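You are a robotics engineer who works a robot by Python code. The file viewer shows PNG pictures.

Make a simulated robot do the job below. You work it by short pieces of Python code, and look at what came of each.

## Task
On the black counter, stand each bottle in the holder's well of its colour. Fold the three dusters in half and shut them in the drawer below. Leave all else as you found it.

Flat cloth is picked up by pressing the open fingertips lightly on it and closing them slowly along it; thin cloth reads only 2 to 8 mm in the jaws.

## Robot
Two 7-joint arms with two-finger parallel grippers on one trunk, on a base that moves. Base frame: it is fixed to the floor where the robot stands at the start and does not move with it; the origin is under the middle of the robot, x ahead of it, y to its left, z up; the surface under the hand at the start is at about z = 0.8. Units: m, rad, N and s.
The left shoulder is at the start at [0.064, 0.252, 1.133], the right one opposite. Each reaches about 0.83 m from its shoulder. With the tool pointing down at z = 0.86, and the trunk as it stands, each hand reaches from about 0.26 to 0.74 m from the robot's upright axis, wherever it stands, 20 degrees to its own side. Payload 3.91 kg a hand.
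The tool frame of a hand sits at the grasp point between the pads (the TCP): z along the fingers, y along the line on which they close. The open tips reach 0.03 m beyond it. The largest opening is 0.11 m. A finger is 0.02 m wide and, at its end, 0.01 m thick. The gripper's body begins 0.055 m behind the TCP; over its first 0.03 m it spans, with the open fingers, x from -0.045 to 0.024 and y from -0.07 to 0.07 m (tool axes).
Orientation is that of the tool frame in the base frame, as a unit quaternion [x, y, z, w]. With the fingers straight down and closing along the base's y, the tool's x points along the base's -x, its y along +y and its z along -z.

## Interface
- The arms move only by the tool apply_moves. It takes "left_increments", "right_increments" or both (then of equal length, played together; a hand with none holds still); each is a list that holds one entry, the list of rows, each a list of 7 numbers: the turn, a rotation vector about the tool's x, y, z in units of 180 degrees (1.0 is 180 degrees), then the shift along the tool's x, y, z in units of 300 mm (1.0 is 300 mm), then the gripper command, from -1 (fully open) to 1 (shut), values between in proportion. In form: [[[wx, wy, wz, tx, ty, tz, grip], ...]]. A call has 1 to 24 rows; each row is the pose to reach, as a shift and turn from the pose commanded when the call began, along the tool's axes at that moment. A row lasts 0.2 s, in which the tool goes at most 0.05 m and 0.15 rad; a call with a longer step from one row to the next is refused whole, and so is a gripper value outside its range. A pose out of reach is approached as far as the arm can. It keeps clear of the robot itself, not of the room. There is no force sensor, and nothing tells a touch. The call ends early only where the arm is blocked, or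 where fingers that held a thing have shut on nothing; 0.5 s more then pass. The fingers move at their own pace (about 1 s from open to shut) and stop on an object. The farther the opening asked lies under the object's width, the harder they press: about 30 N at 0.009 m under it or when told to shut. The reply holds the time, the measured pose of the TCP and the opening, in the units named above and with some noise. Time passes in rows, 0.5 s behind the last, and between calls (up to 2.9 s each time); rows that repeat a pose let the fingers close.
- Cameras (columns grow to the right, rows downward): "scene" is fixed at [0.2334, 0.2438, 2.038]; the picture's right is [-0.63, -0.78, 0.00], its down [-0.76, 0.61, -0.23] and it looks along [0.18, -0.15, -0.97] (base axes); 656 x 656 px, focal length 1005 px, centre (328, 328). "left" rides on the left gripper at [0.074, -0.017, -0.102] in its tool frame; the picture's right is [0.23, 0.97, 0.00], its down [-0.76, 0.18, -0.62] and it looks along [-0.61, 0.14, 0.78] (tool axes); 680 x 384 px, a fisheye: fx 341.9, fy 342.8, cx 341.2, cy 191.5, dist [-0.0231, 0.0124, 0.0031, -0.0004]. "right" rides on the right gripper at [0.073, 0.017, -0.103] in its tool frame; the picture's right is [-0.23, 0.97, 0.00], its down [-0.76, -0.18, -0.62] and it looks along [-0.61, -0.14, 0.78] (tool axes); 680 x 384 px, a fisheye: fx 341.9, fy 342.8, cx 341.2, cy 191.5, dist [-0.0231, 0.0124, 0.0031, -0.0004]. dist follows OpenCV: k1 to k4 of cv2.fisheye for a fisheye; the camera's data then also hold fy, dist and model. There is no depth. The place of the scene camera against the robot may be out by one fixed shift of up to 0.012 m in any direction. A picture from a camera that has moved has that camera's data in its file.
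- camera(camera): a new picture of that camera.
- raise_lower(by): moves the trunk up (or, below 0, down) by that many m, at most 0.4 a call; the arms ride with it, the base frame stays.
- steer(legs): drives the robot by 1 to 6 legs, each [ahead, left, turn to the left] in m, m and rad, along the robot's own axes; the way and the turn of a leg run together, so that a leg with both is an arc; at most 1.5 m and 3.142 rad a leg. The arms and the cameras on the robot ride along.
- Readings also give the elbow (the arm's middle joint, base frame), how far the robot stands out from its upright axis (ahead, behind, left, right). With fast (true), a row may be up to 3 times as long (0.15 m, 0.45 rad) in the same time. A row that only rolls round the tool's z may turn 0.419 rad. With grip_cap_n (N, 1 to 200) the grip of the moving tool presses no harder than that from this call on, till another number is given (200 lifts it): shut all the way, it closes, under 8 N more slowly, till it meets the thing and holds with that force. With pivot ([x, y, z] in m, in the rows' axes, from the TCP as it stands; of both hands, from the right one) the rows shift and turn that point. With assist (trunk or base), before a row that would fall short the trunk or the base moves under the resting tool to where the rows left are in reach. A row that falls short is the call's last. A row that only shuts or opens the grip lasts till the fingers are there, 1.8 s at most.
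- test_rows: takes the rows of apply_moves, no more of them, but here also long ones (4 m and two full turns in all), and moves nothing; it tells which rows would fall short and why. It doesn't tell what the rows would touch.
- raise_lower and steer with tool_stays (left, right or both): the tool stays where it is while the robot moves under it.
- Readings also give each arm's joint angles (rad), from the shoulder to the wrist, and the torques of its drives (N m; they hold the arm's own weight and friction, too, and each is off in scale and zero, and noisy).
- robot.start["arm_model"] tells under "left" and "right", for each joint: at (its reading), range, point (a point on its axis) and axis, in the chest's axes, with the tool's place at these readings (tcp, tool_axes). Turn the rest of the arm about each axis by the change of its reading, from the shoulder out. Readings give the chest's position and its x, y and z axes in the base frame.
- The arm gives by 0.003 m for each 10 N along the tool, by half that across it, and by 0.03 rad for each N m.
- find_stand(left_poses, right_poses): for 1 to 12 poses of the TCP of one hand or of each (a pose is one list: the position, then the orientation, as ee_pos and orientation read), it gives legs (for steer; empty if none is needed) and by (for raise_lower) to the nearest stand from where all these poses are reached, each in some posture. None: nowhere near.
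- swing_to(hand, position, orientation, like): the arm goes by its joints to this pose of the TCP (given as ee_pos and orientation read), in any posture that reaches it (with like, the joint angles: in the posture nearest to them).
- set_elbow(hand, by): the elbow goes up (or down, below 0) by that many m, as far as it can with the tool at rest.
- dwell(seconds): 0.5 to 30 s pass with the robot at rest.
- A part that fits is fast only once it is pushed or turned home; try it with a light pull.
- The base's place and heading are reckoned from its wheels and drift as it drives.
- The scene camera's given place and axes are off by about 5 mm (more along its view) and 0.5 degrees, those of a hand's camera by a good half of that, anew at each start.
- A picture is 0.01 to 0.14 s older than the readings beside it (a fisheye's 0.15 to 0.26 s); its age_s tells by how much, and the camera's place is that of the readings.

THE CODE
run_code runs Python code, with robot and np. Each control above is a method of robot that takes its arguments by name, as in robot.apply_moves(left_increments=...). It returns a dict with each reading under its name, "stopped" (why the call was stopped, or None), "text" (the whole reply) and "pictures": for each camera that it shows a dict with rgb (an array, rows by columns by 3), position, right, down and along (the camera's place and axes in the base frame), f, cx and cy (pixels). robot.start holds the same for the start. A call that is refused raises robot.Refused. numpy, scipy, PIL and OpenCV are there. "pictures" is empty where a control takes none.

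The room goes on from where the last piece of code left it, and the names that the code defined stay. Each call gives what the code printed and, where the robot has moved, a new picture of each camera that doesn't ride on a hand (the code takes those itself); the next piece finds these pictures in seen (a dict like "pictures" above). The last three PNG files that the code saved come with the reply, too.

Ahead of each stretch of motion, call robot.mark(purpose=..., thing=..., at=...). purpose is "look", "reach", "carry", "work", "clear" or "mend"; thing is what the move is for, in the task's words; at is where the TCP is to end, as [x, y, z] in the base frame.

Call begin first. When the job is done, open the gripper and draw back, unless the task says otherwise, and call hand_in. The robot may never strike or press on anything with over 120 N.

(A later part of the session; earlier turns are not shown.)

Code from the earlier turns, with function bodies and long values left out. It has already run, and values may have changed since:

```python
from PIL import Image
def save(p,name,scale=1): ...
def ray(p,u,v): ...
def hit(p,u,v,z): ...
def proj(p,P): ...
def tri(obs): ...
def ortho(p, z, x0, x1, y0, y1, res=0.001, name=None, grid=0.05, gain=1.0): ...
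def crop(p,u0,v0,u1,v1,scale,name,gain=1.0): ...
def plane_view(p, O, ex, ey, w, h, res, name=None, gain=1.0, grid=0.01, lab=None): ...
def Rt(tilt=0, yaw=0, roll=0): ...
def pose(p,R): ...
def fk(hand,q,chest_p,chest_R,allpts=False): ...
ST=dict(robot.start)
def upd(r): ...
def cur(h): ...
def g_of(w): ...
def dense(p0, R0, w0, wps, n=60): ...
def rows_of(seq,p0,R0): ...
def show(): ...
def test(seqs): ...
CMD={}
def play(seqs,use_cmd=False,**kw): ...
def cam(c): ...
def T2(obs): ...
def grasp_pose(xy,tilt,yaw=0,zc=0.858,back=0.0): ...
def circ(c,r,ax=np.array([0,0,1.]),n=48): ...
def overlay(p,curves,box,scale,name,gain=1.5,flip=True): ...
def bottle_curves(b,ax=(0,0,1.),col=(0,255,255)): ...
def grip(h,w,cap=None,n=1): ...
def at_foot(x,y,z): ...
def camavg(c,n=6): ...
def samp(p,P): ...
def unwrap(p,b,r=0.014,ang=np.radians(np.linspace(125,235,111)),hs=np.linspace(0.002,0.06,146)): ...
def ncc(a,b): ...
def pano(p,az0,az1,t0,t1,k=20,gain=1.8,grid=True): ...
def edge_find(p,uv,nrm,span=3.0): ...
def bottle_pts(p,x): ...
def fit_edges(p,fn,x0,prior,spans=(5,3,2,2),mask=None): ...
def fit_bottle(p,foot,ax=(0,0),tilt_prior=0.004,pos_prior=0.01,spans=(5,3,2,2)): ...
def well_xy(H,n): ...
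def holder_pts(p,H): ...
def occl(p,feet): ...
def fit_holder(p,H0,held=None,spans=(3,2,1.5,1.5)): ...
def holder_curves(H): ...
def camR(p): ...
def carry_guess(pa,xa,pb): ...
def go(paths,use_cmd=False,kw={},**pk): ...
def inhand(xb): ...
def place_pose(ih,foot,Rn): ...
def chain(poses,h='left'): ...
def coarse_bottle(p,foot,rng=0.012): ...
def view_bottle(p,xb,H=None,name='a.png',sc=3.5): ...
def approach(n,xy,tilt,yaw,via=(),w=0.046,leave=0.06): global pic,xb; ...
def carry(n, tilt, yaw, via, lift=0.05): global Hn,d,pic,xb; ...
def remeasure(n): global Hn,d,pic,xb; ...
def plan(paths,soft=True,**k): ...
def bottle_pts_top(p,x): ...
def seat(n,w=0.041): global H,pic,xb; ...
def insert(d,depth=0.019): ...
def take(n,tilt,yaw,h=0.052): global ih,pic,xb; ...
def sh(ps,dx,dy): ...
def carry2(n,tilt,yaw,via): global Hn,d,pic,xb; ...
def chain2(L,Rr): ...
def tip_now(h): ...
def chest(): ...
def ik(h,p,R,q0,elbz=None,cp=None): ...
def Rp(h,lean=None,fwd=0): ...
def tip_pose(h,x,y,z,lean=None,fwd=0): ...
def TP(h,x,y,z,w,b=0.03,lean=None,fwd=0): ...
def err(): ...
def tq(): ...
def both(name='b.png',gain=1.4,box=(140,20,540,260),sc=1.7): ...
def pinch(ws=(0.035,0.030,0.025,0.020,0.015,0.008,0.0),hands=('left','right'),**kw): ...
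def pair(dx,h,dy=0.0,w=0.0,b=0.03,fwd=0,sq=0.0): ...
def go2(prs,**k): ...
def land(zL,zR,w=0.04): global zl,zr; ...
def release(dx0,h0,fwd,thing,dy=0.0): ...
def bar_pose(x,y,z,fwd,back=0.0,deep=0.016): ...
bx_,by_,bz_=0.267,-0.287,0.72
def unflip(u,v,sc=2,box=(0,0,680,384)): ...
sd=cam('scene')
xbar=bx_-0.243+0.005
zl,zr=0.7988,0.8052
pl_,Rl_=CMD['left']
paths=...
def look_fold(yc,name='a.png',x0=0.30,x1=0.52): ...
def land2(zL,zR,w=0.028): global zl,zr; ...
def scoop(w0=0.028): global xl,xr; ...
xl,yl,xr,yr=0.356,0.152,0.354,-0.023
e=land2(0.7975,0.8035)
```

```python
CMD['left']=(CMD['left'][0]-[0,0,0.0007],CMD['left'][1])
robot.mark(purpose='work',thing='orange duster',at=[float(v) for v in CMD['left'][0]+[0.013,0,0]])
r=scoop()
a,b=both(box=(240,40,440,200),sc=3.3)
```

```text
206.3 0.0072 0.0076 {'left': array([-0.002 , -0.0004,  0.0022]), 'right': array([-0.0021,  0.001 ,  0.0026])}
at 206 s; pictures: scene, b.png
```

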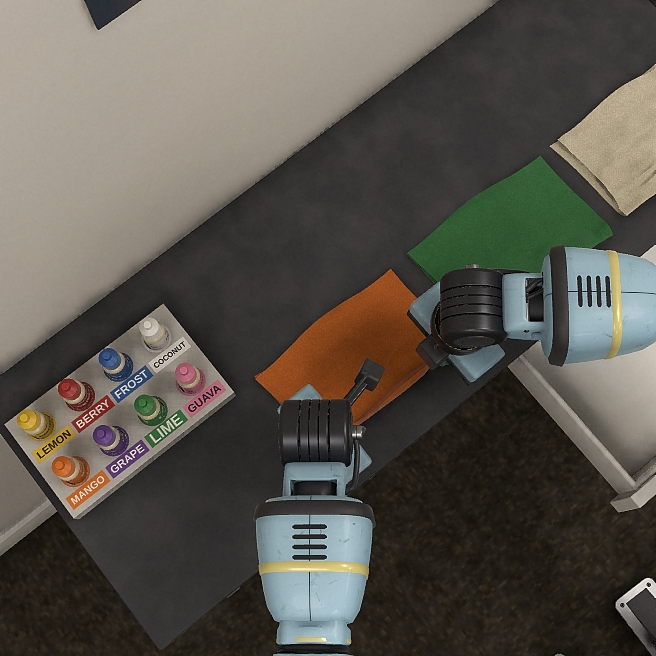

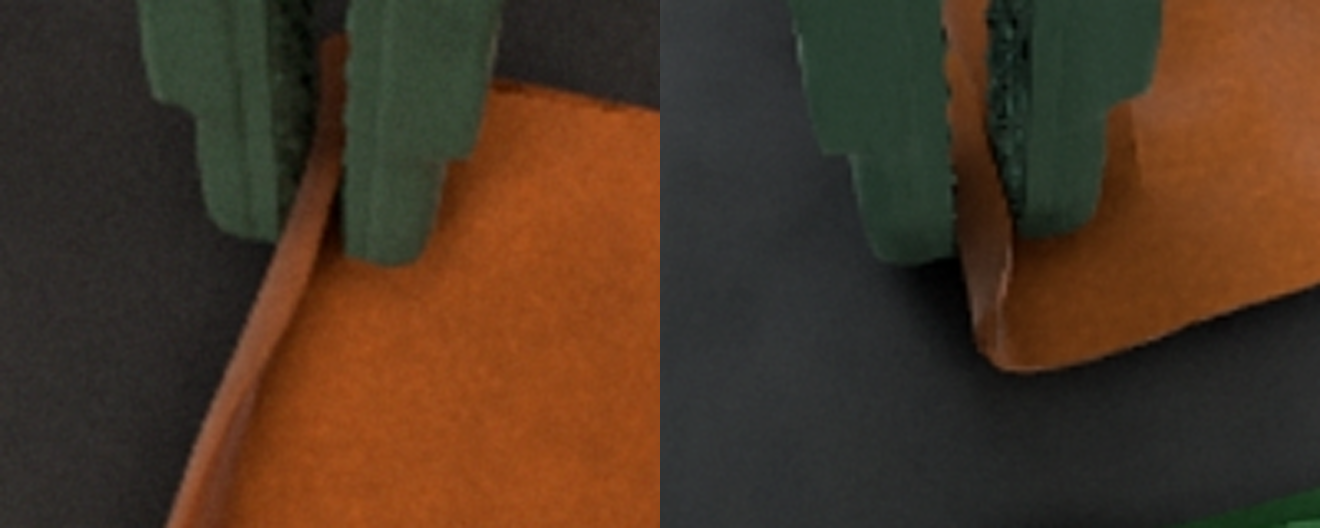

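```python
robot.mark(purpose='carry',thing='orange duster',at=[float(v) for v in tip_pose('left',0.14,-0.20,0.705)[0]])
r=go2([pair(0.002,0.03,fwd=2),pair(-0.02,0.10,fwd=1),pair(-0.06,0.15)],v=0.022,acc=0.005,vend=0.004,v0=0.003);print(ST['left_grip_width'],ST['right_grip_width'])
a,b=both(box=(0,0,680,384),sc=1.0,gain=1.3)
overlay(b,[],(260,0,420,190),4,'a.png',1.5);
```

```text
0.0024 0.0024
at 210 s; pictures: scene, b.png, a.png
```

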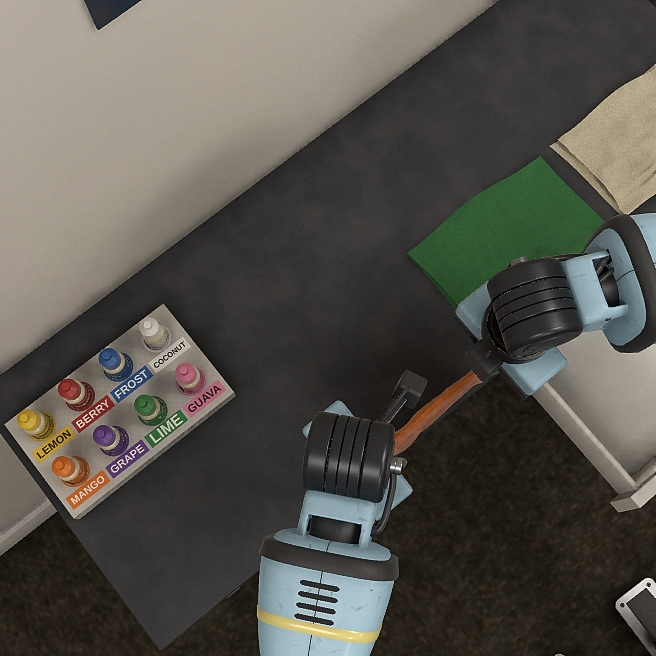

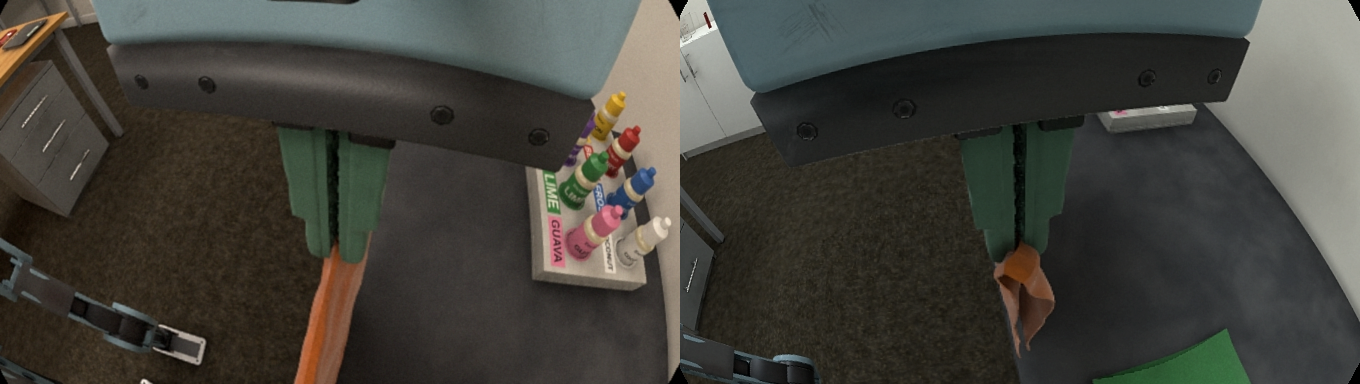

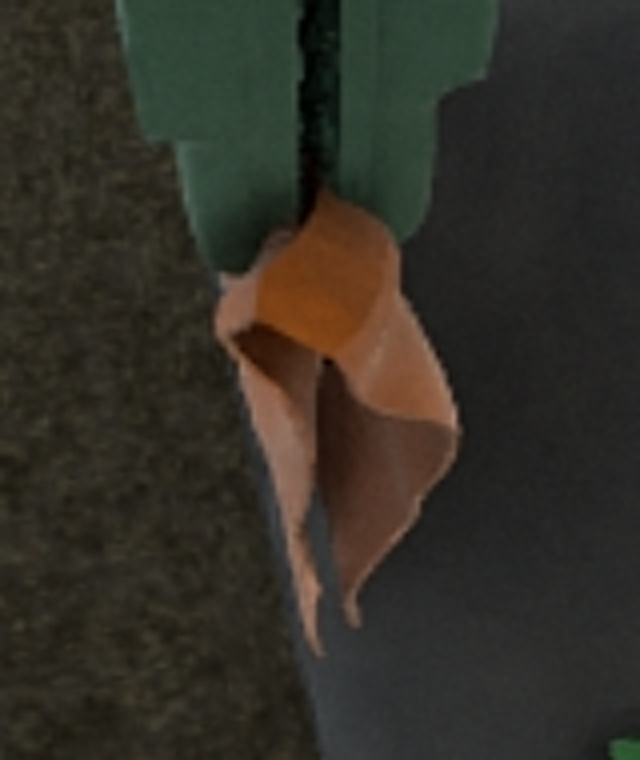

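```python
r=upd(robot.steer(legs=[[0.0,-0.232,0.0]]));print(r['stopped'],ST['robot x, y, heading'],ST['left_grip_width'],ST['right_grip_width'])
CMD.update({h:cur(h) for h in('left','right')});print(tip_now('left').round(4),tip_now('right').round(4))
ld1,rd1=cam('left'),cam('right')
assert min(ST['left_grip_width'],ST['right_grip_width'])>0.0015
sep=np.linalg.norm((tip_now('left')-tip_now('right'))[:2]);print(sep)
xl,yl,xr,yr=0.278,-0.287+sep/2,0.276,-0.287-sep/2;zl,zr=0.7988,0.8055
r=go2([pair(0.0,0.125,dy=0.012,b=0.03),pair(0,0.065)],v=0.022,acc=0.004,vend=0.003,v0=0.003);show()
ld2,rd2=both(box=(0,0,680,384),sc=1.0,gain=1.3)
Image.fromarray(np.hstack([overlay(p,[],(0,0,680,384),1.0,None,1.3) for p in(ld1,rd1)])).save('a.png')
```

```text
None [-0.2458, -0.2953, 0.004] 0.0024 0.0024
[ 0.3083 -0.0802  0.9486] [ 0.3049 -0.2551  0.9554]
0.17497714215721924
left [ 0.2779 -0.1969  0.8942] z [-0.003 -0.121 -0.993] y [-1.     0.002  0.003] w 0.0024 q [1.862, 0.508, -1.473, 1.637, -1.674, 1.482, -0.45] elb [0.1191, 0.0901, 1.081]
right [ 0.2761 -0.3763  0.9005] z [-0.001  0.052 -0.999] y [-1.     0.001  0.001] w 0.0024 q [1.909, 0.421, -1.517, 1.599, 1.471, -1.525, -0.398] elb [0.129, -0.6579, 1.0931]
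t 216.5 base [-0.2458, -0.2957, 0.004] chest [-0.2009, -0.2963, 1.1427] stopped None
at 217 s; pictures: scene, b.png, a.png
```

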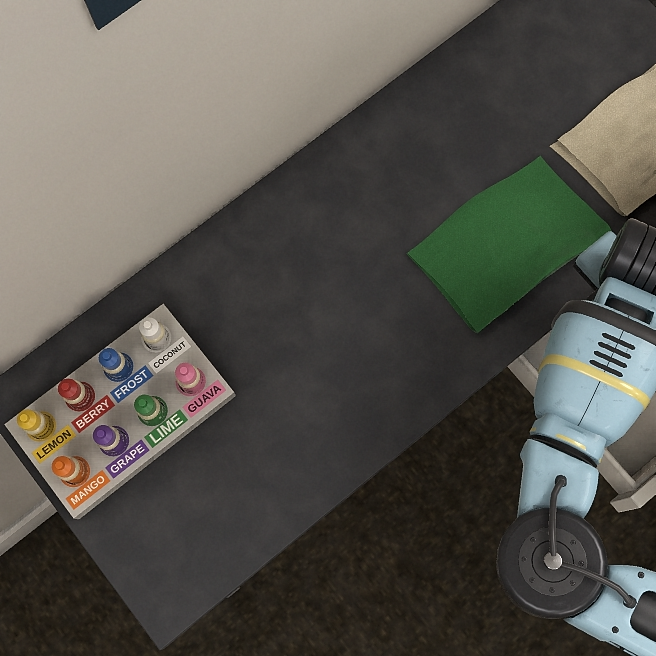

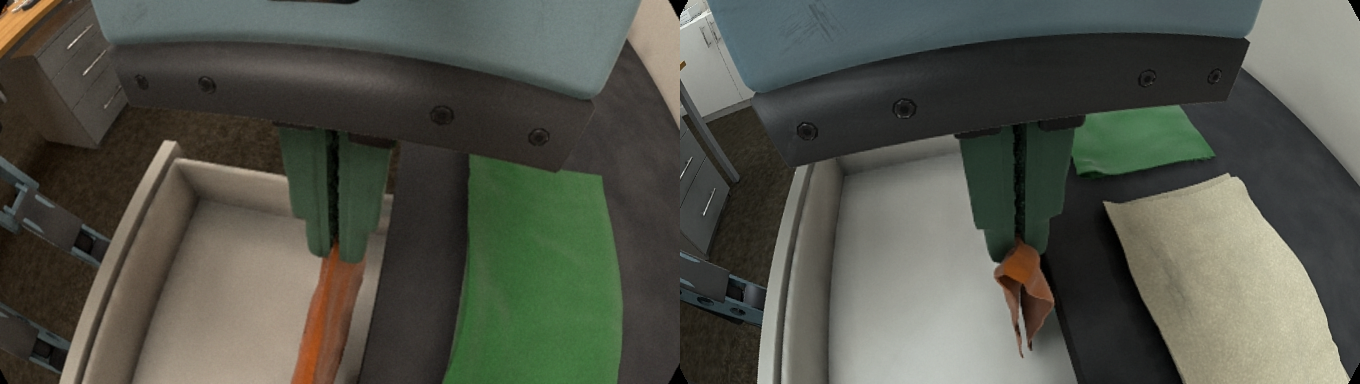

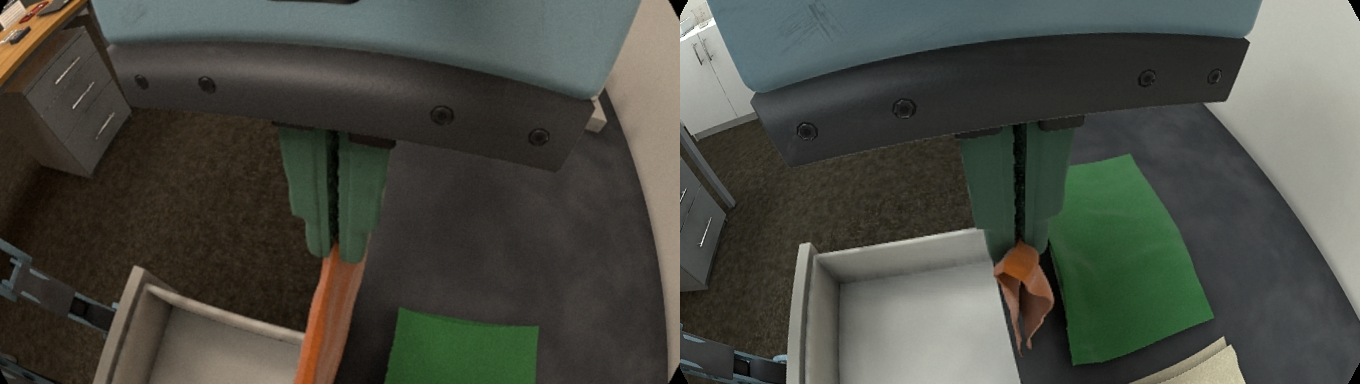

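```python
def zoomflip(p,box,sc,gain=1.3):
    # box in flipped-picture coordinates
    u0,v0,u1,v1=box;return overlay(p,[],(680-u1,384-v1,680-u0,384-v0),sc,None,gain)
ims=[zoomflip(ld2,(150,130,230,210),6),zoomflip(ld1,(120,255,200,335),6),zoomflip(rd1,(110,230,190,310),6),zoomflip(rd2,(110,130,190,210),6)]
Image.fromarray(np.vstack([np.hstack(ims[:2]),np.hstack(ims[2:])])).save('a.png')
```

```text
at 217 s; pictures: a.png
```

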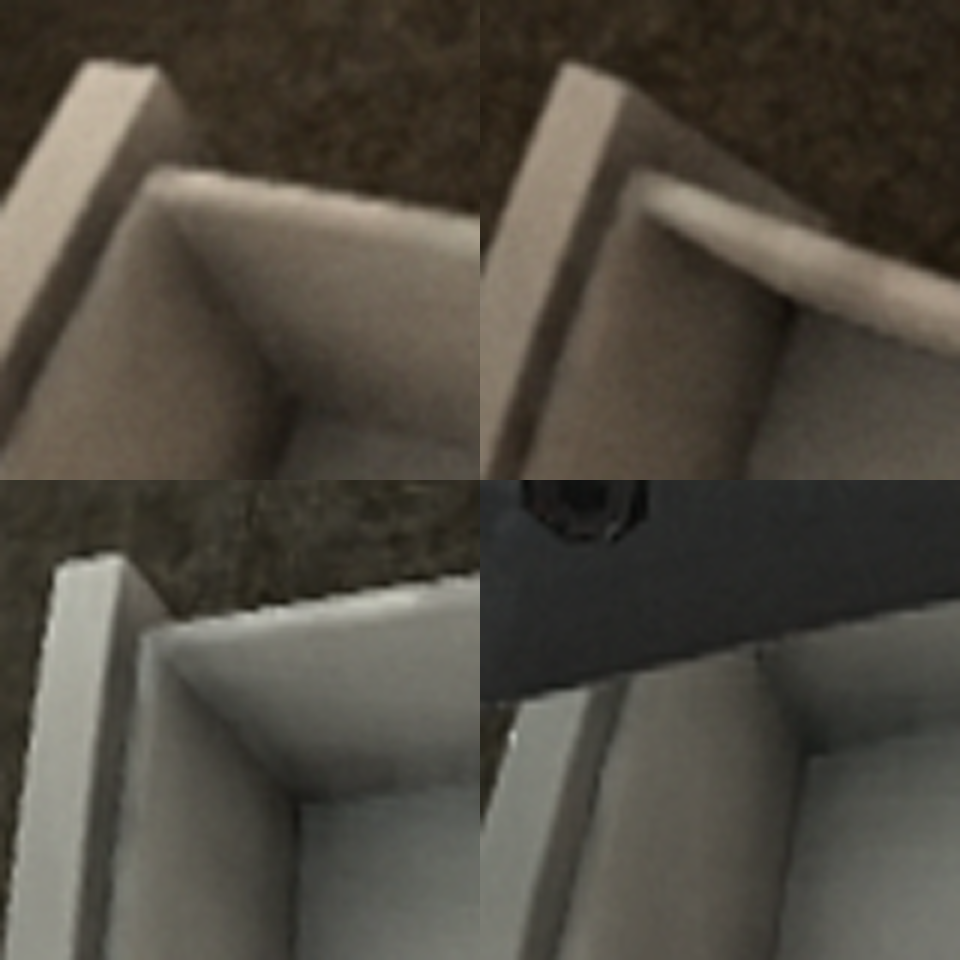

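```python
def zf(box,u,v): return 680-(box[0]+u/6)-0.5,384-(box[1]+v/6)-0.5
B=[(150,130),(120,255),(110,230),(110,130)]
fl=[(ld2,*zf(B[0],298,420)),(ld1,*zf(B[1],797-480,312)),(rd1,*zf(B[2],299,803-480)),(rd2,*zf(B[3],806-480,755-480))]
print('floor corner L',tri(fl[:2]),'R',tri(fl[2:]),'all',tri(fl))
tp=[(ld2,*zf(B[0],158,66)),(ld1,*zf(B[1],628-480,86)),(rd1,*zf(B[2],122,553-480))]
print('panel top',tri(tp[:2]),tri(tp))
for z in(0.69,0.70): print(z,[hit(p,u,v,z).round(4) for p,u,v in fl])
for z in(0.768,0.775): print(z,[hit(p,u,v,z).round(4) for p,u,v in tp])
Image.fromarray(np.hstack([ortho(ld2,0.695,0.03,0.36,-0.30,-0.08,res=0.0005,grid=0.02,gain=1.3),ortho(rd2,0.70,0.03,0.36,-0.48,-0.08,res=0.0005,grid=0.02,gain=1.3)])).save('a.png')
```

```text
floor corner L (array([ 0.08689413, -0.11289241,  0.69028859]), [0.0004248792800422911, 0.0004248792800422938]) R (array([ 0.08709778, -0.10749142,  0.69829462]), [0.0011910126014819315, 0.0011910126014819183]) all (array([ 0.09198046, -0.11407981,  0.70267424]), [0.004634416843400517, 0.0016273679569291488, 0.004548006353981297, 0.0009881510237837326])
panel top (array([ 0.07782659, -0.08925971,  0.7660835 ]), [4.3682975398311084e-05, 4.368297539838935e-05]) (array([ 0.07926374, -0.08948213,  0.77086093]), [0.002834801360643707, 0.0018231338577915958, 0.004442211220494956])
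0.69 [array([ 0.0872, -0.1128,  0.69  ]), array([ 0.0862, -0.1129,  0.69  ]), array([ 0.0814, -0.1024,  0.69  ]), array([ 0.0838, -0.0984,  0.69  ])]
0.7 [array([ 0.0938, -0.1174,  0.7   ]), array([ 0.0922, -0.1135,  0.7   ]), array([ 0.0866, -0.1083,  0.7   ]), array([ 0.0894, -0.11  ,  0.7   ])]
0.768 [array([ 0.0795, -0.0906,  0.768 ]), array([ 0.0793, -0.0895,  0.768 ]), array([ 0.0728, -0.0827,  0.768 ])]
0.775 [array([ 0.0859, -0.0955,  0.775 ]), array([ 0.0847, -0.0905,  0.775 ]), array([ 0.0775, -0.0883,  0.775 ])]
at 217 s; pictures: a.png
```

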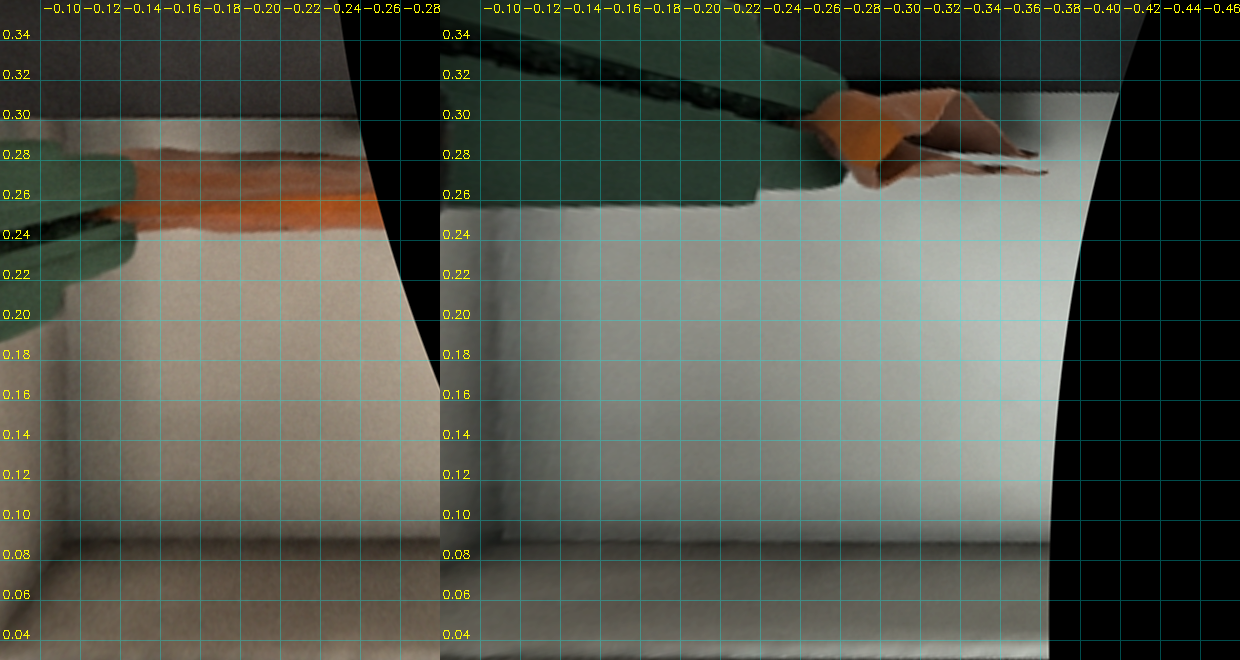

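```python
def lay_pts(up=0.0,xe=0.131):
    P=[(0.281,0.040,0.012,0),(0.264,0.021,0.015,0),(0.222,-0.012,0.02,1),(0.166,-0.066,0.02,2),(xe,-0.098,0,2)]
    return [pair(x-0.278,h+up,b=b,fwd=f) for x,h,b,f in P]
r=go2(lay_pts(),v=0.018,acc=0.004,vend=0.004,v0=0.004);show();print(err())
a,b=both(box=(0,0,680,384),sc=1.0,gain=1.3)
Image.fromarray(np.hstack([ortho(a,0.693,0.06,0.32,-0.28,-0.10,res=0.0004,grid=0.02,gain=1.3),ortho(b,0.701,0.06,0.32,-0.44,-0.22,res=0.0004,grid=0.02,gain=1.3)])).save('a.png')
```

```text
left [ 0.1302 -0.1965  0.7317] z [ 0.038 -0.123 -0.992] y [-0.999  0.005 -0.039] w 0.0024 q [1.545, 0.613, -1.705, 2.009, -2.155, 1.257, -0.089] elb [0.0701, 0.1218, 0.9931]
right [ 0.1281 -0.3765  0.7376] z [ 0.03   0.055 -0.998] y [-1.     0.004 -0.03 ] w 0.0024 q [1.609, 0.506, -1.756, 1.974, 1.028, -1.319, -0.009] elb [0.091, -0.685, 1.0019]
t 220.8 base [-0.2458, -0.2957, 0.004] chest [-0.201, -0.2964, 1.1438] stopped None
{'left': array([ 0.0002, -0.0006, -0.0001]), 'right': array([ 0.0001, -0.0004, -0.0004])}
at 221 s; pictures: scene, b.png, a.png
```

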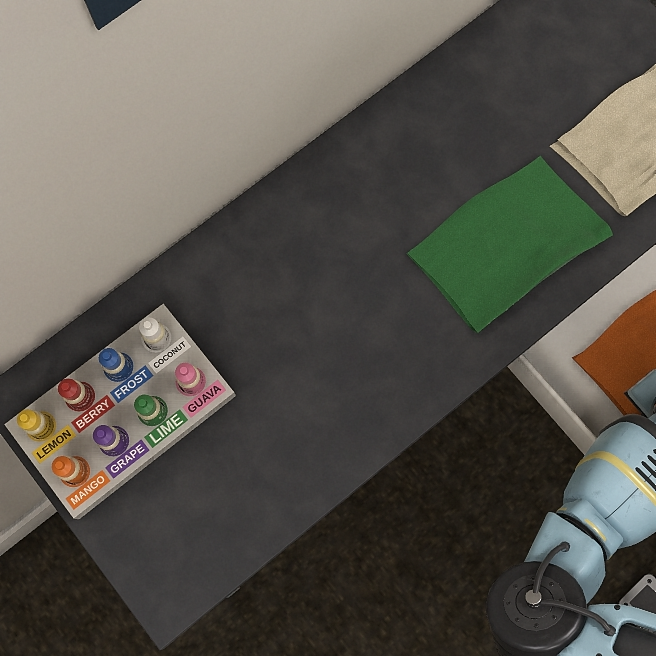

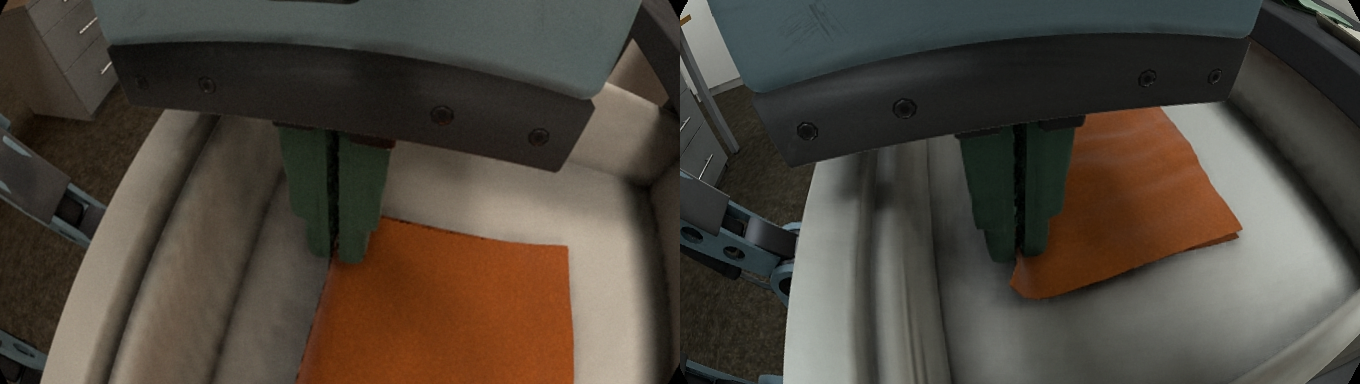

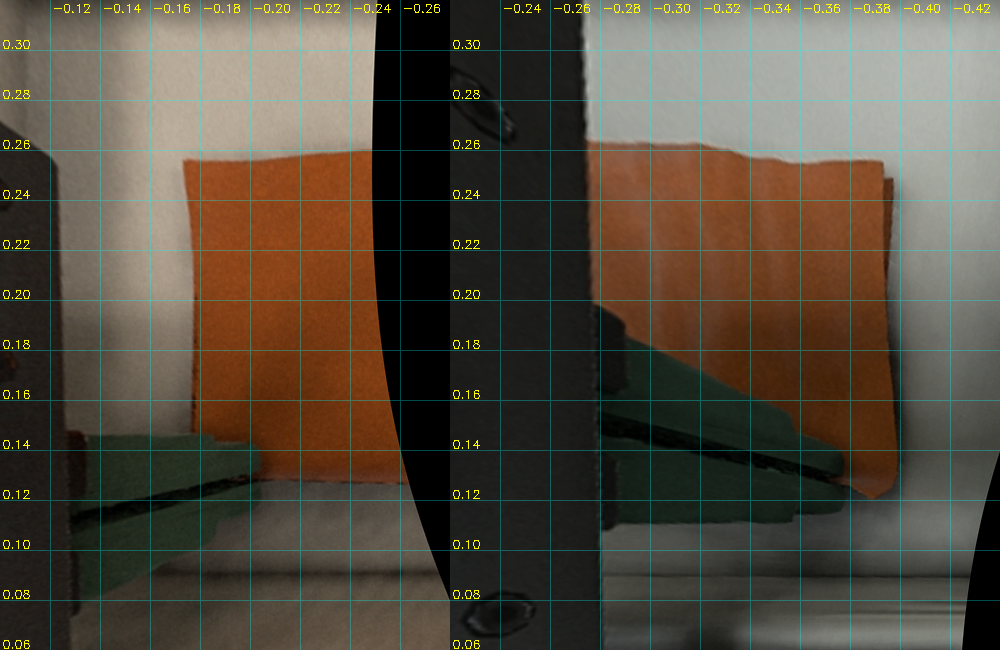

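```python
release(0.131-0.278,-0.098,2,'orange duster')
u1=pair(0.125-0.278,-0.05,w=0.028,b=0.02,fwd=2);u2=pair(0.20-0.278,0.045,dy=0.03,w=0.028,b=0.04,fwd=2)
xl,yl,xr,yr=0.359,-0.096,0.354,-0.271;zl,zr=0.7988,0.8055
robot.mark(purpose='reach',thing='green duster',at=[float(v) for v in tip_pose('left',xl,yl,zl)[0]])
go2([u1,u2,pair(-0.02,0.06,dy=-0.005,w=0.028,fwd=2),pair(0,0.035,w=0.028,fwd=2)],vend=0.003);show()
lg7,rg7=look_fold(-0.184)
```

```text
open 0.03 0.0288
left [ 0.3581 -0.0928  0.8647] z [ 0.031 -0.124 -0.992] y [-1.     0.002 -0.031] w 0.03 q [1.834, 0.59, -1.468, 1.33, -1.665, 1.408, -0.843] elb [0.106, 0.1151, 1.0749]
right [ 0.3535 -0.2734  0.8711] z [ 0.031  0.054 -0.998] y [-1.     0.004 -0.031] w 0.0296 q [1.874, -0.01, -1.504, 0.942, 1.401, -1.464, -0.62] elb [0.1451, -0.5158, 1.0798]
t 224.6 base [-0.2458, -0.2957, 0.004] chest [-0.2009, -0.2963, 1.1426] stopped None
at 225 s; pictures: scene, a.png
```

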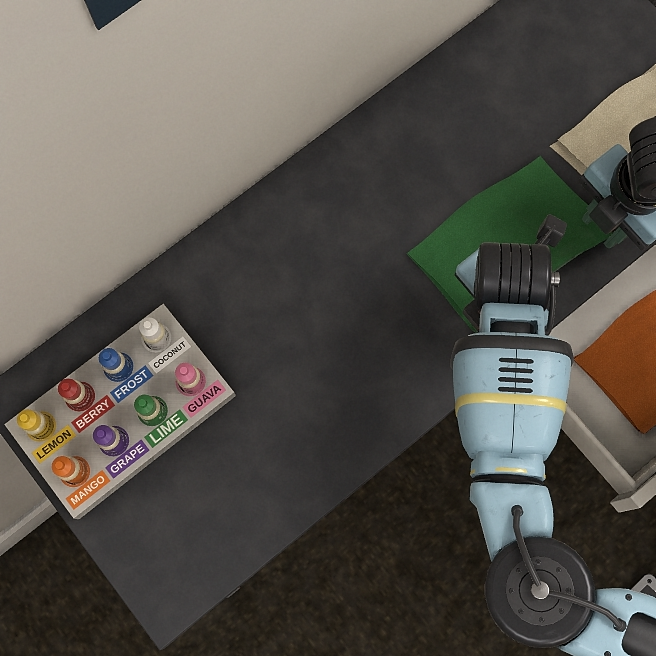

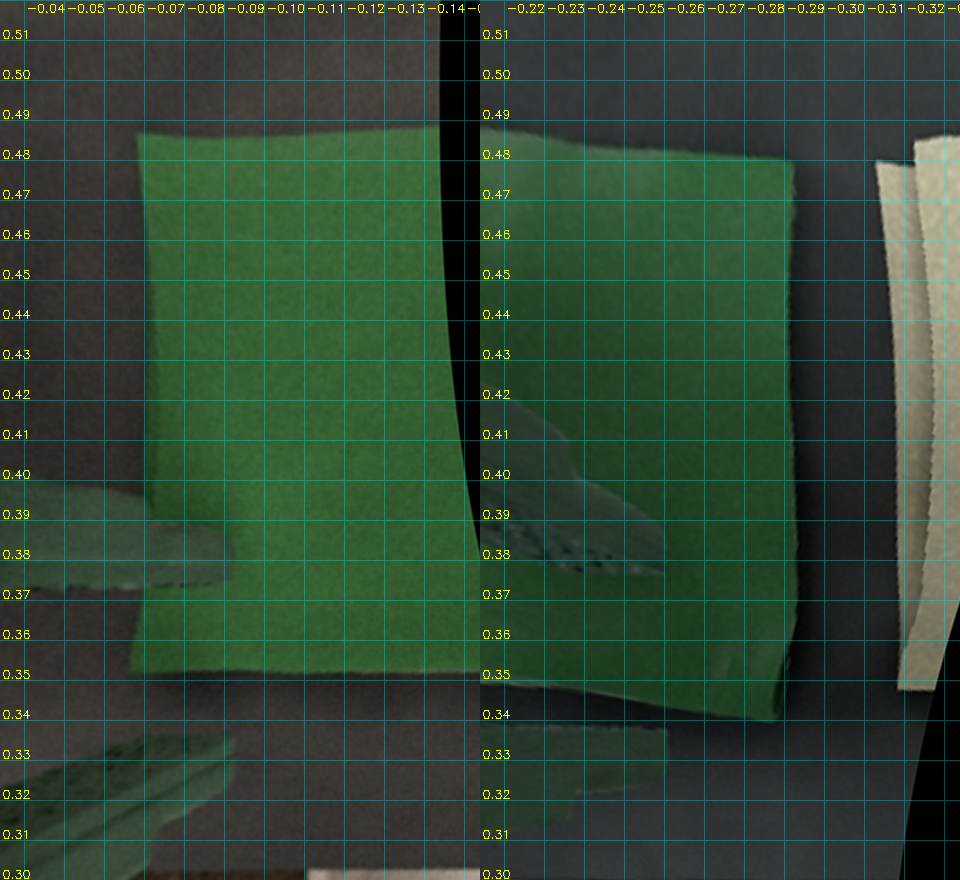

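```python
xl,yl,xr,yr=0.358,-0.094,0.348,-0.270
def scoop():
    global xl,xr
    ws=[0.025,0.020,0.015,0.008,0.0];dxs=[0.003,0.0058,0.0085,0.012,0.014]
    r=play({h:[(CMD[h][0]+[dx,0,0],CMD[h][1],w) for dx,w in zip(dxs,ws)] for h in('left','right')},use_cmd=True)
    xl+=0.013;xr+=0.013;print(ST['t'],ST['left_grip_width'],ST['right_grip_width'],err() if CMD else None);return r
e=land2(0.7968,0.8035,w=0.030)
a,b=both('a.png')
if all(0.0009<e[h][2]<0.005 for h in e):
    robot.mark(purpose='work',thing='green duster',at=[float(v) for v in CMD['left'][0]+[0.013,0,0]])
    r=scoop()
    a,b=both(box=(240,40,440,200),sc=3.3,gain=1.8)
```

```text
{'left': array([-0.0001, -0.0008,  0.0017]), 'right': array([ 0.0001, -0.0004,  0.0022])} 0.7985 0.8057 {'left': [15.93, 0.76, 6.44, 0.31, -0.03, -0.34, 0.03], 'right': [17.72, -1.75, 4.77, 1.38, 0.02, 0.23, 0.1]}
227.8 0.0024 0.0024 {'left': array([-0.0012, -0.0011,  0.0021]), 'right': array([-0.002 ,  0.0005,  0.0026])}
at 228 s; pictures: scene, a.png, b.png
```

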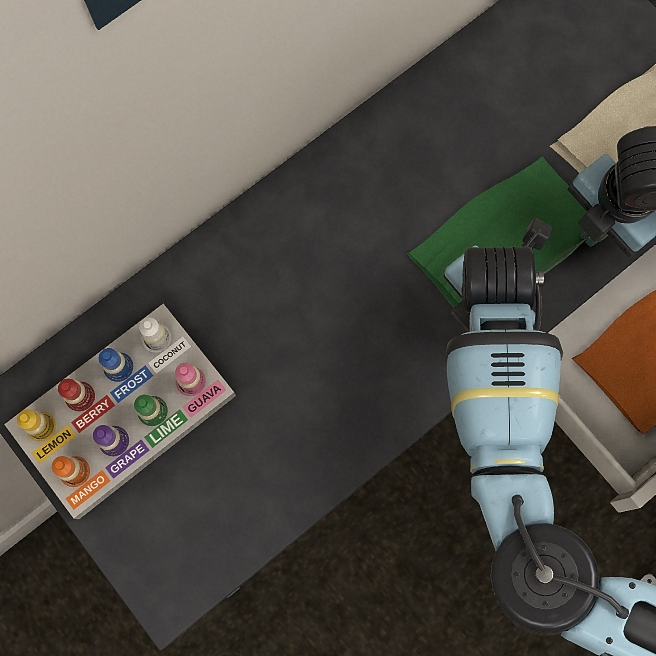

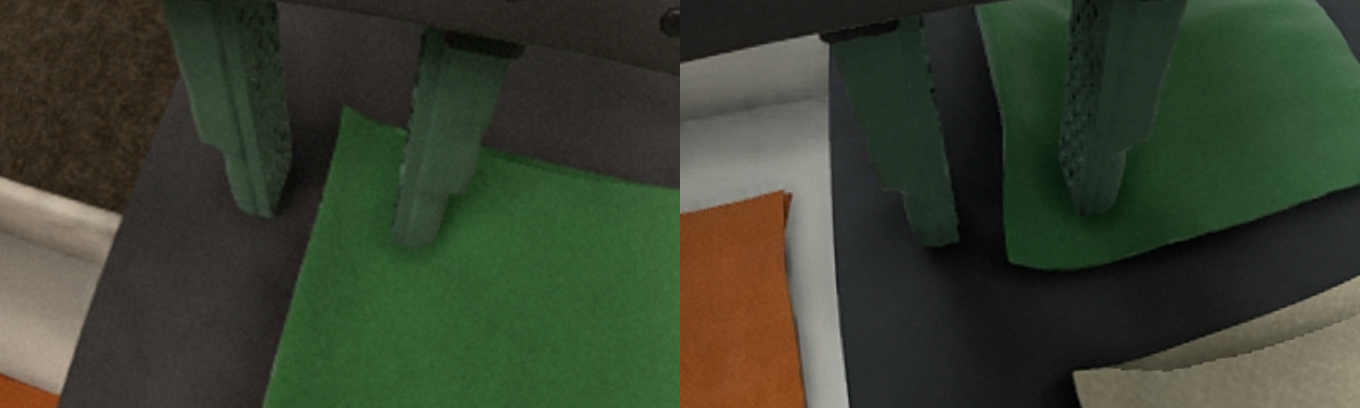

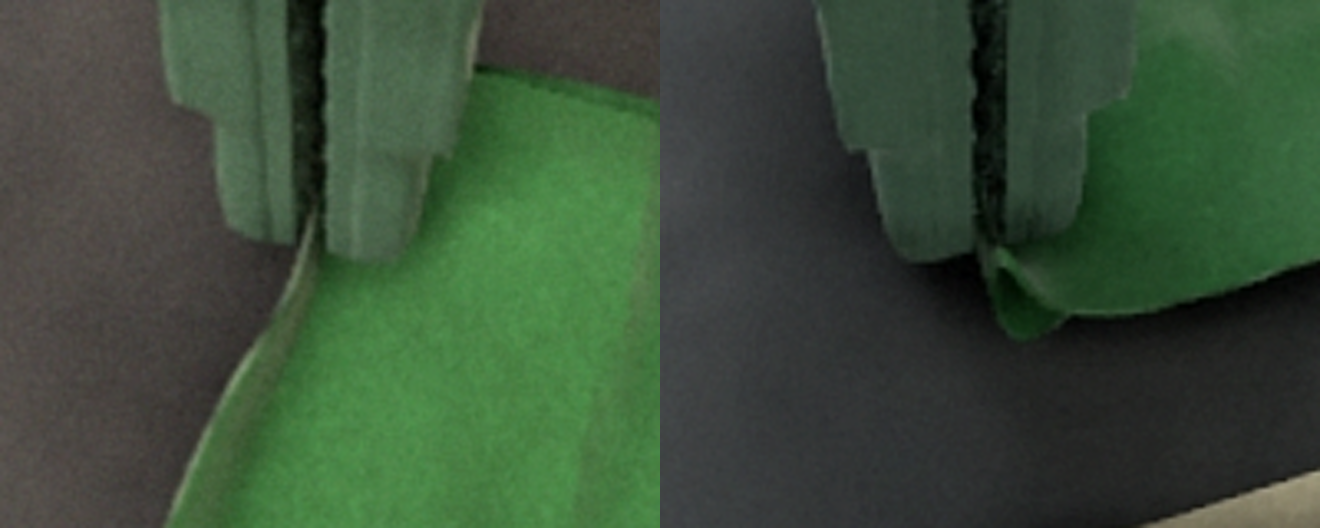

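```python
def lift_to_drawer(thing):
    global xl,yl,xr,yr,zl,zr
    robot.mark(purpose='carry',thing=thing,at=[float(v) for v in tip_pose('left',0.14,-0.20,0.715)[0]])
    up=[pair(0.002,0.03,fwd=2),pair(-0.02,0.10,fwd=1),pair(-0.062,0.146,b=0.02)]
    sep=np.hypot(xl-xr,yl-yr);s=np.sign((yl+yr)/2+0.287)
    xl,yl,xr,yr=0.278,-0.287+sep/2,0.276,-0.287-sep/2;zl,zr=0.7988,0.8055
    r=go2(up+[pair(0.0,0.125,dy=0.012*s,b=0.03),pair(0,0.07)],v=0.021,acc=0.004,vend=0.003,v0=0.003)
    print(sep,ST['left_grip_width'],ST['right_grip_width']);return r
r=lift_to_drawer('green duster')
a,b=both(box=(0,0,680,384),sc=1.0,gain=1.3)
overlay(b,[],(260,0,420,190),4,'a.png',1.8);
```

```text
0.17628386199536247 0.0024 0.0024
at 232 s; pictures: scene, b.png, a.png
```

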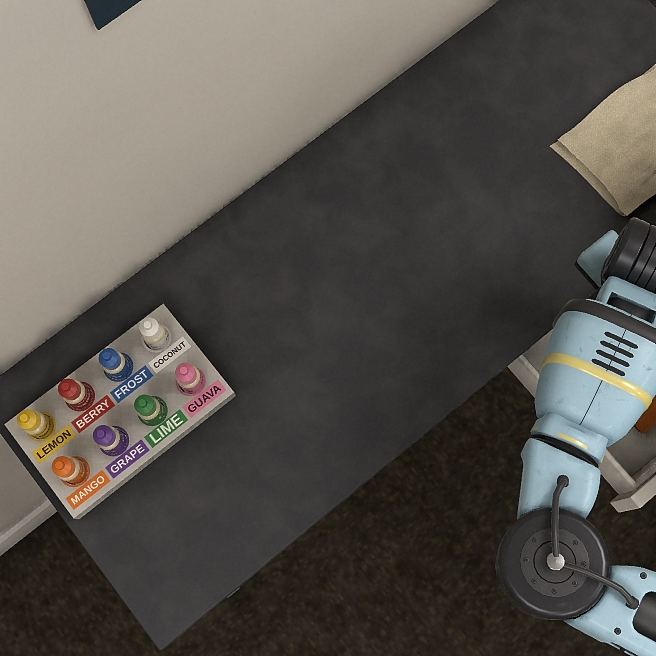

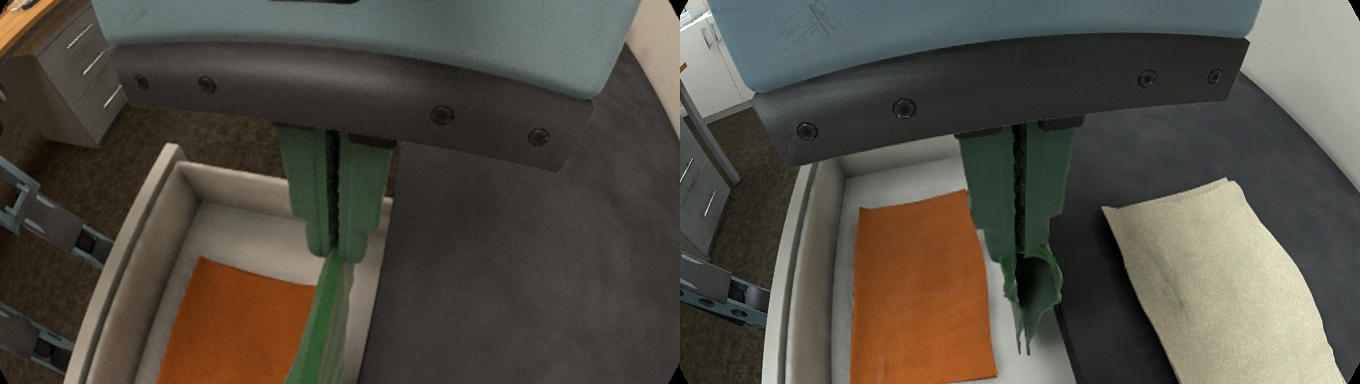

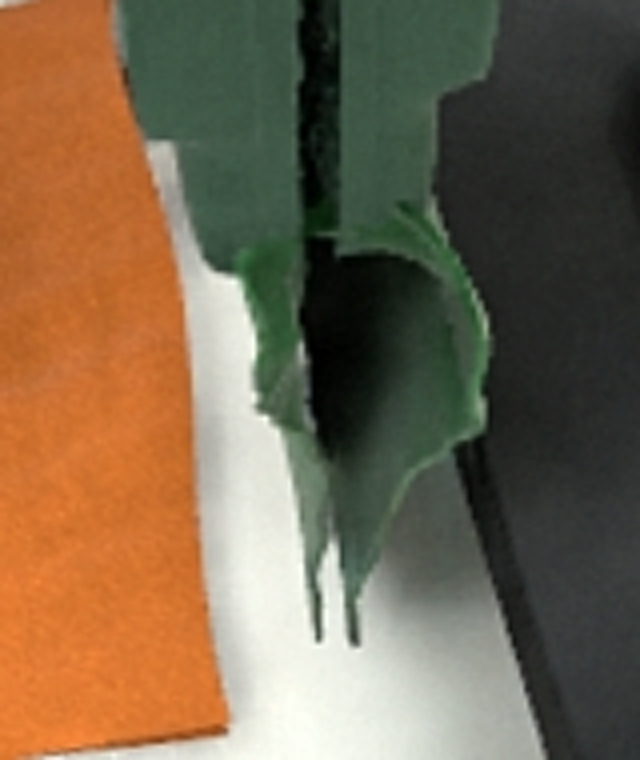

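```python
def lay_pts(up0=0.0,up1=0.0,xe=0.131):
    P=[(0.281,0.040,0.012,0,0),(0.264,0.021,0.015,0,0.2),(0.222,-0.012,0.02,1,0.5),(0.166+0.6*(xe-0.131),-0.066,0.02,2,0.8),(xe,-0.098,0,2,1)]
    return [pair(x-0.278,h+up0+(up1-up0)*s,b=b,fwd=f) for x,h,b,f,s in P]
r=go2(lay_pts(0.0,0.008,0.138),v=0.018,acc=0.004,vend=0.004,v0=0.004);print(err(),ST['left_grip_width'],ST['right_grip_width'])
a,b=both(box=(0,0,680,384),sc=1.0,gain=1.3)
Image.fromarray(np.hstack([ortho(a,0.697,0.06,0.32,-0.28,-0.10,res=0.0004,grid=0.02,gain=1.3),ortho(b,0.705,0.06,0.32,-0.44,-0.22,res=0.0004,grid=0.02,gain=1.3)])).save('a.png')
```

```text
{'left': array([-0.0001, -0.0008,  0.0001]), 'right': array([-0.0005,  0.0001, -0.0005])} 0.0024 0.0024
at 236 s; pictures: scene, b.png, a.png
```

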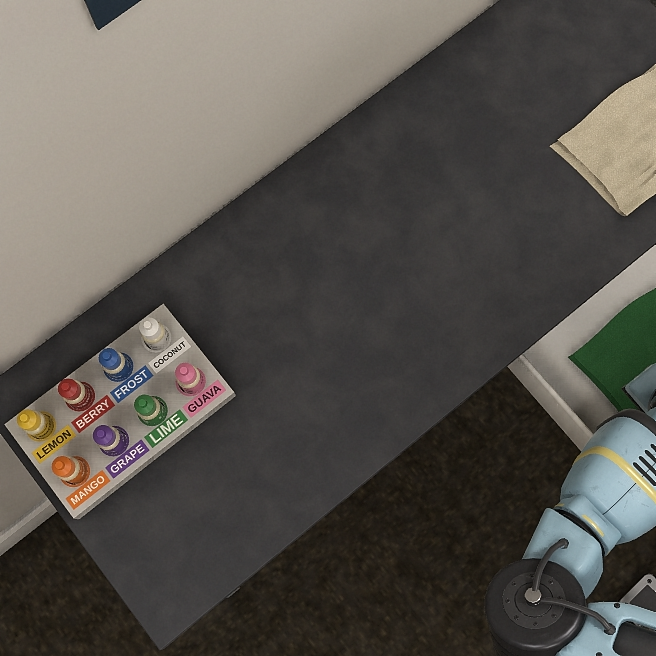

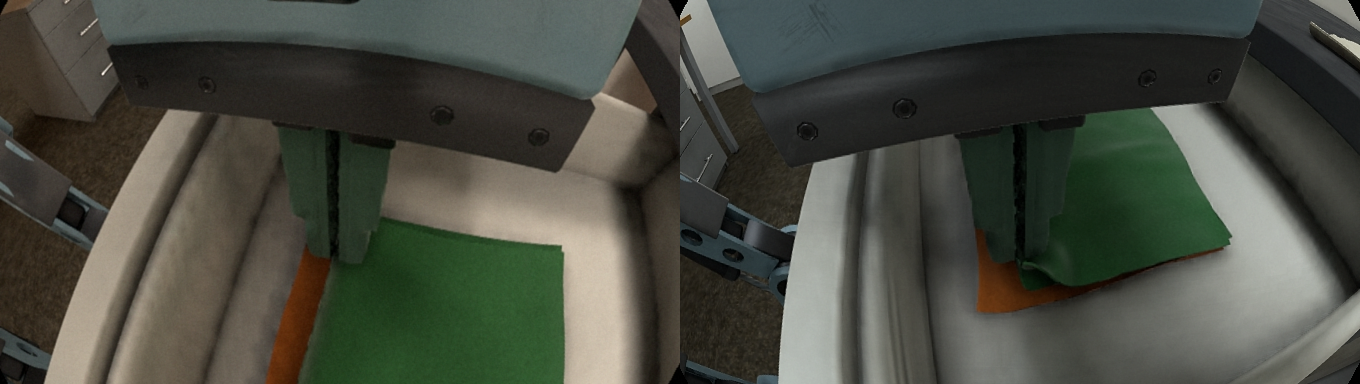

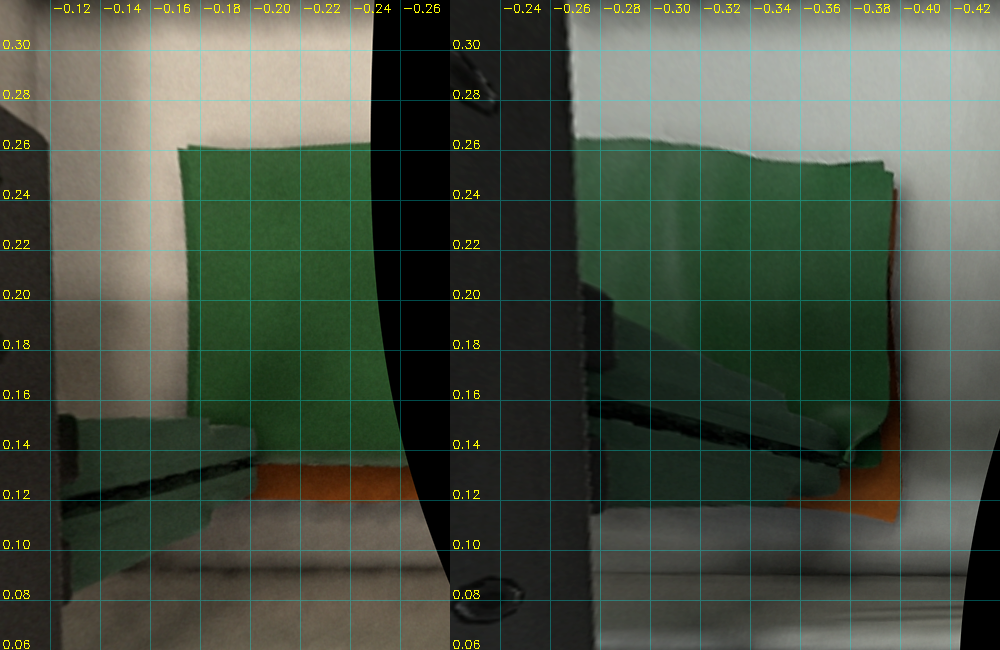

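```python
release(0.138-0.278,-0.090,2,'green duster')
u1=pair(0.132-0.278,-0.045,w=0.03,b=0.02,fwd=2);u2=pair(0.20-0.278,0.045,dy=-0.03,w=0.03,b=0.04,fwd=2)
xl,yl,xr,yr=0.356,-0.346,0.354,-0.520;zl,zr=0.7988,0.8055
robot.mark(purpose='reach',thing='beige duster',at=[float(v) for v in tip_pose('left',xl,yl,zl)[0]])
go2([u1,u2,pair(-0.02,0.06,dy=0.008,w=0.03,fwd=2),pair(0,0.035,w=0.03,fwd=2)],vend=0.003);show()
lb7,rb7=look_fold(-0.433)
```

```text
open 0.0296 0.0304
left [ 0.3547 -0.3426  0.8647] z [ 0.037 -0.119 -0.992] y [-0.999 -0.001 -0.037] w 0.0296 q [1.859, -0.044, -1.504, 0.895, -1.721, 1.398, -0.637] elb [0.143, -0.0901, 1.0759]
right [ 0.3523 -0.5221  0.8706] z [ 0.034  0.054 -0.998] y [-0.999 -0.002 -0.034] w 0.0304 q [1.85, 0.618, -1.484, 1.363, 1.44, -1.454, -0.834] elb [0.1, -0.7171, 1.0819]
t 240.0 base [-0.2458, -0.2957, 0.004] chest [-0.2012, -0.2961, 1.1437] stopped None
at 240 s; pictures: scene, a.png
```

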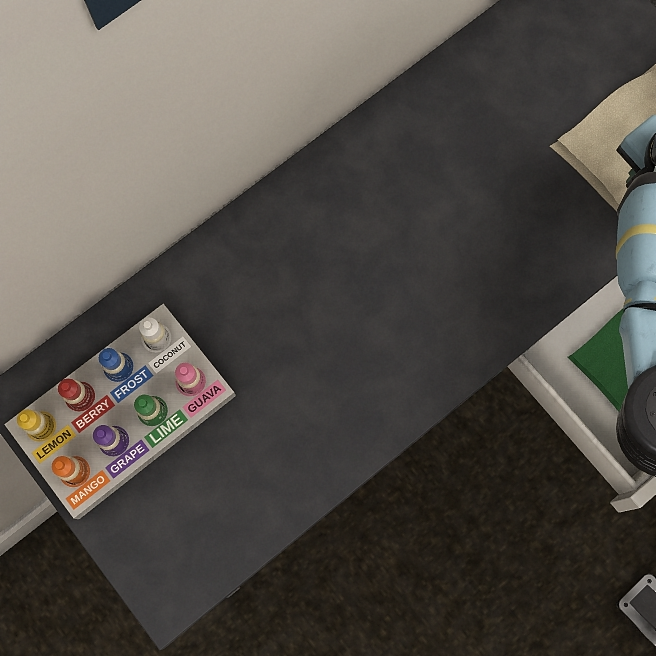

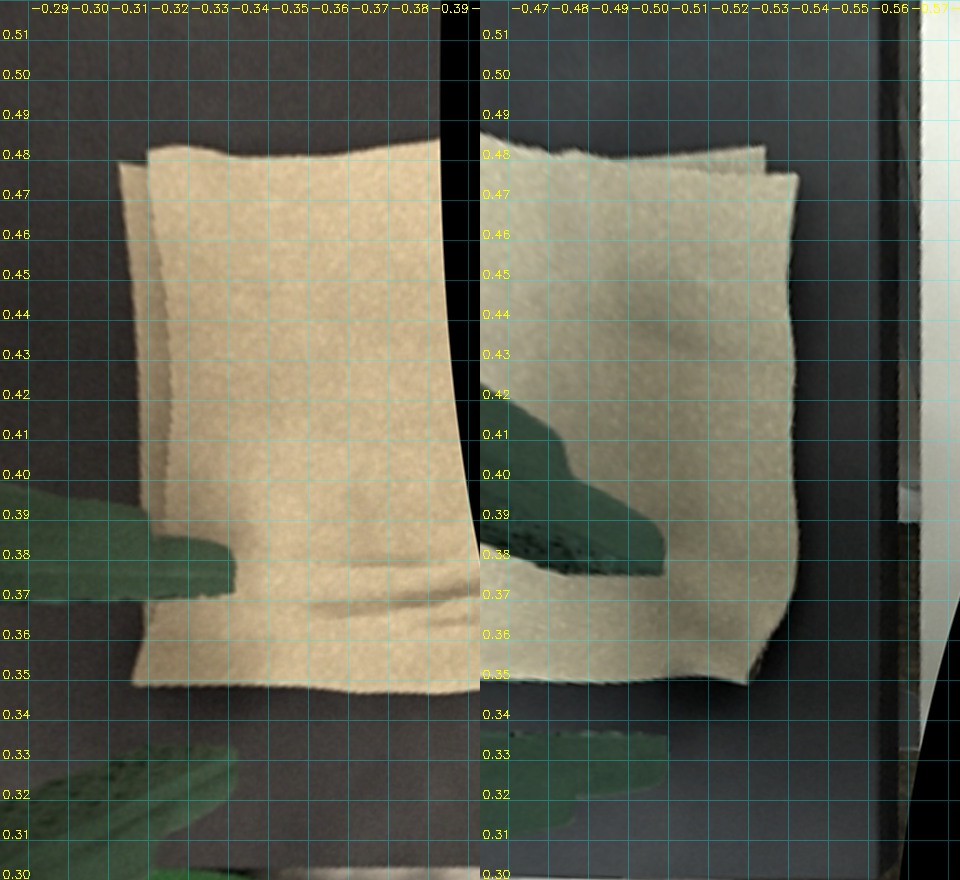

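```python
xl,yl,xr,yr=0.3545,-0.342,0.3565,-0.517
e=land2(0.7968,0.8035,w=0.030)
a,b=both('a.png',gain=1.1)
if all(0.0009<e[h][2]<0.005 for h in e):
    robot.mark(purpose='work',thing='beige duster',at=[float(v) for v in CMD['left'][0]+[0.013,0,0]])
    r=scoop()
    a,b=both(box=(240,40,440,200),sc=3.3,gain=1.2)
```

```text
{'left': array([-0.0004, -0.0009,  0.0018]), 'right': array([ 0.0003, -0.0004,  0.0026])} 0.7986 0.8061 {'left': [17.02, -2.6, 5.05, 0.41, -0.06, -0.2, -0.01], 'right': [15.85, -0.15, 5.59, 0.73, 0.0, 0.35, 0.03]}
242.8 0.0032 0.0028 {'left': array([-0.0017, -0.0006,  0.0026]), 'right': array([-0.0026,  0.0002,  0.0029])}
at 243 s; pictures: scene, a.png, b.png
```

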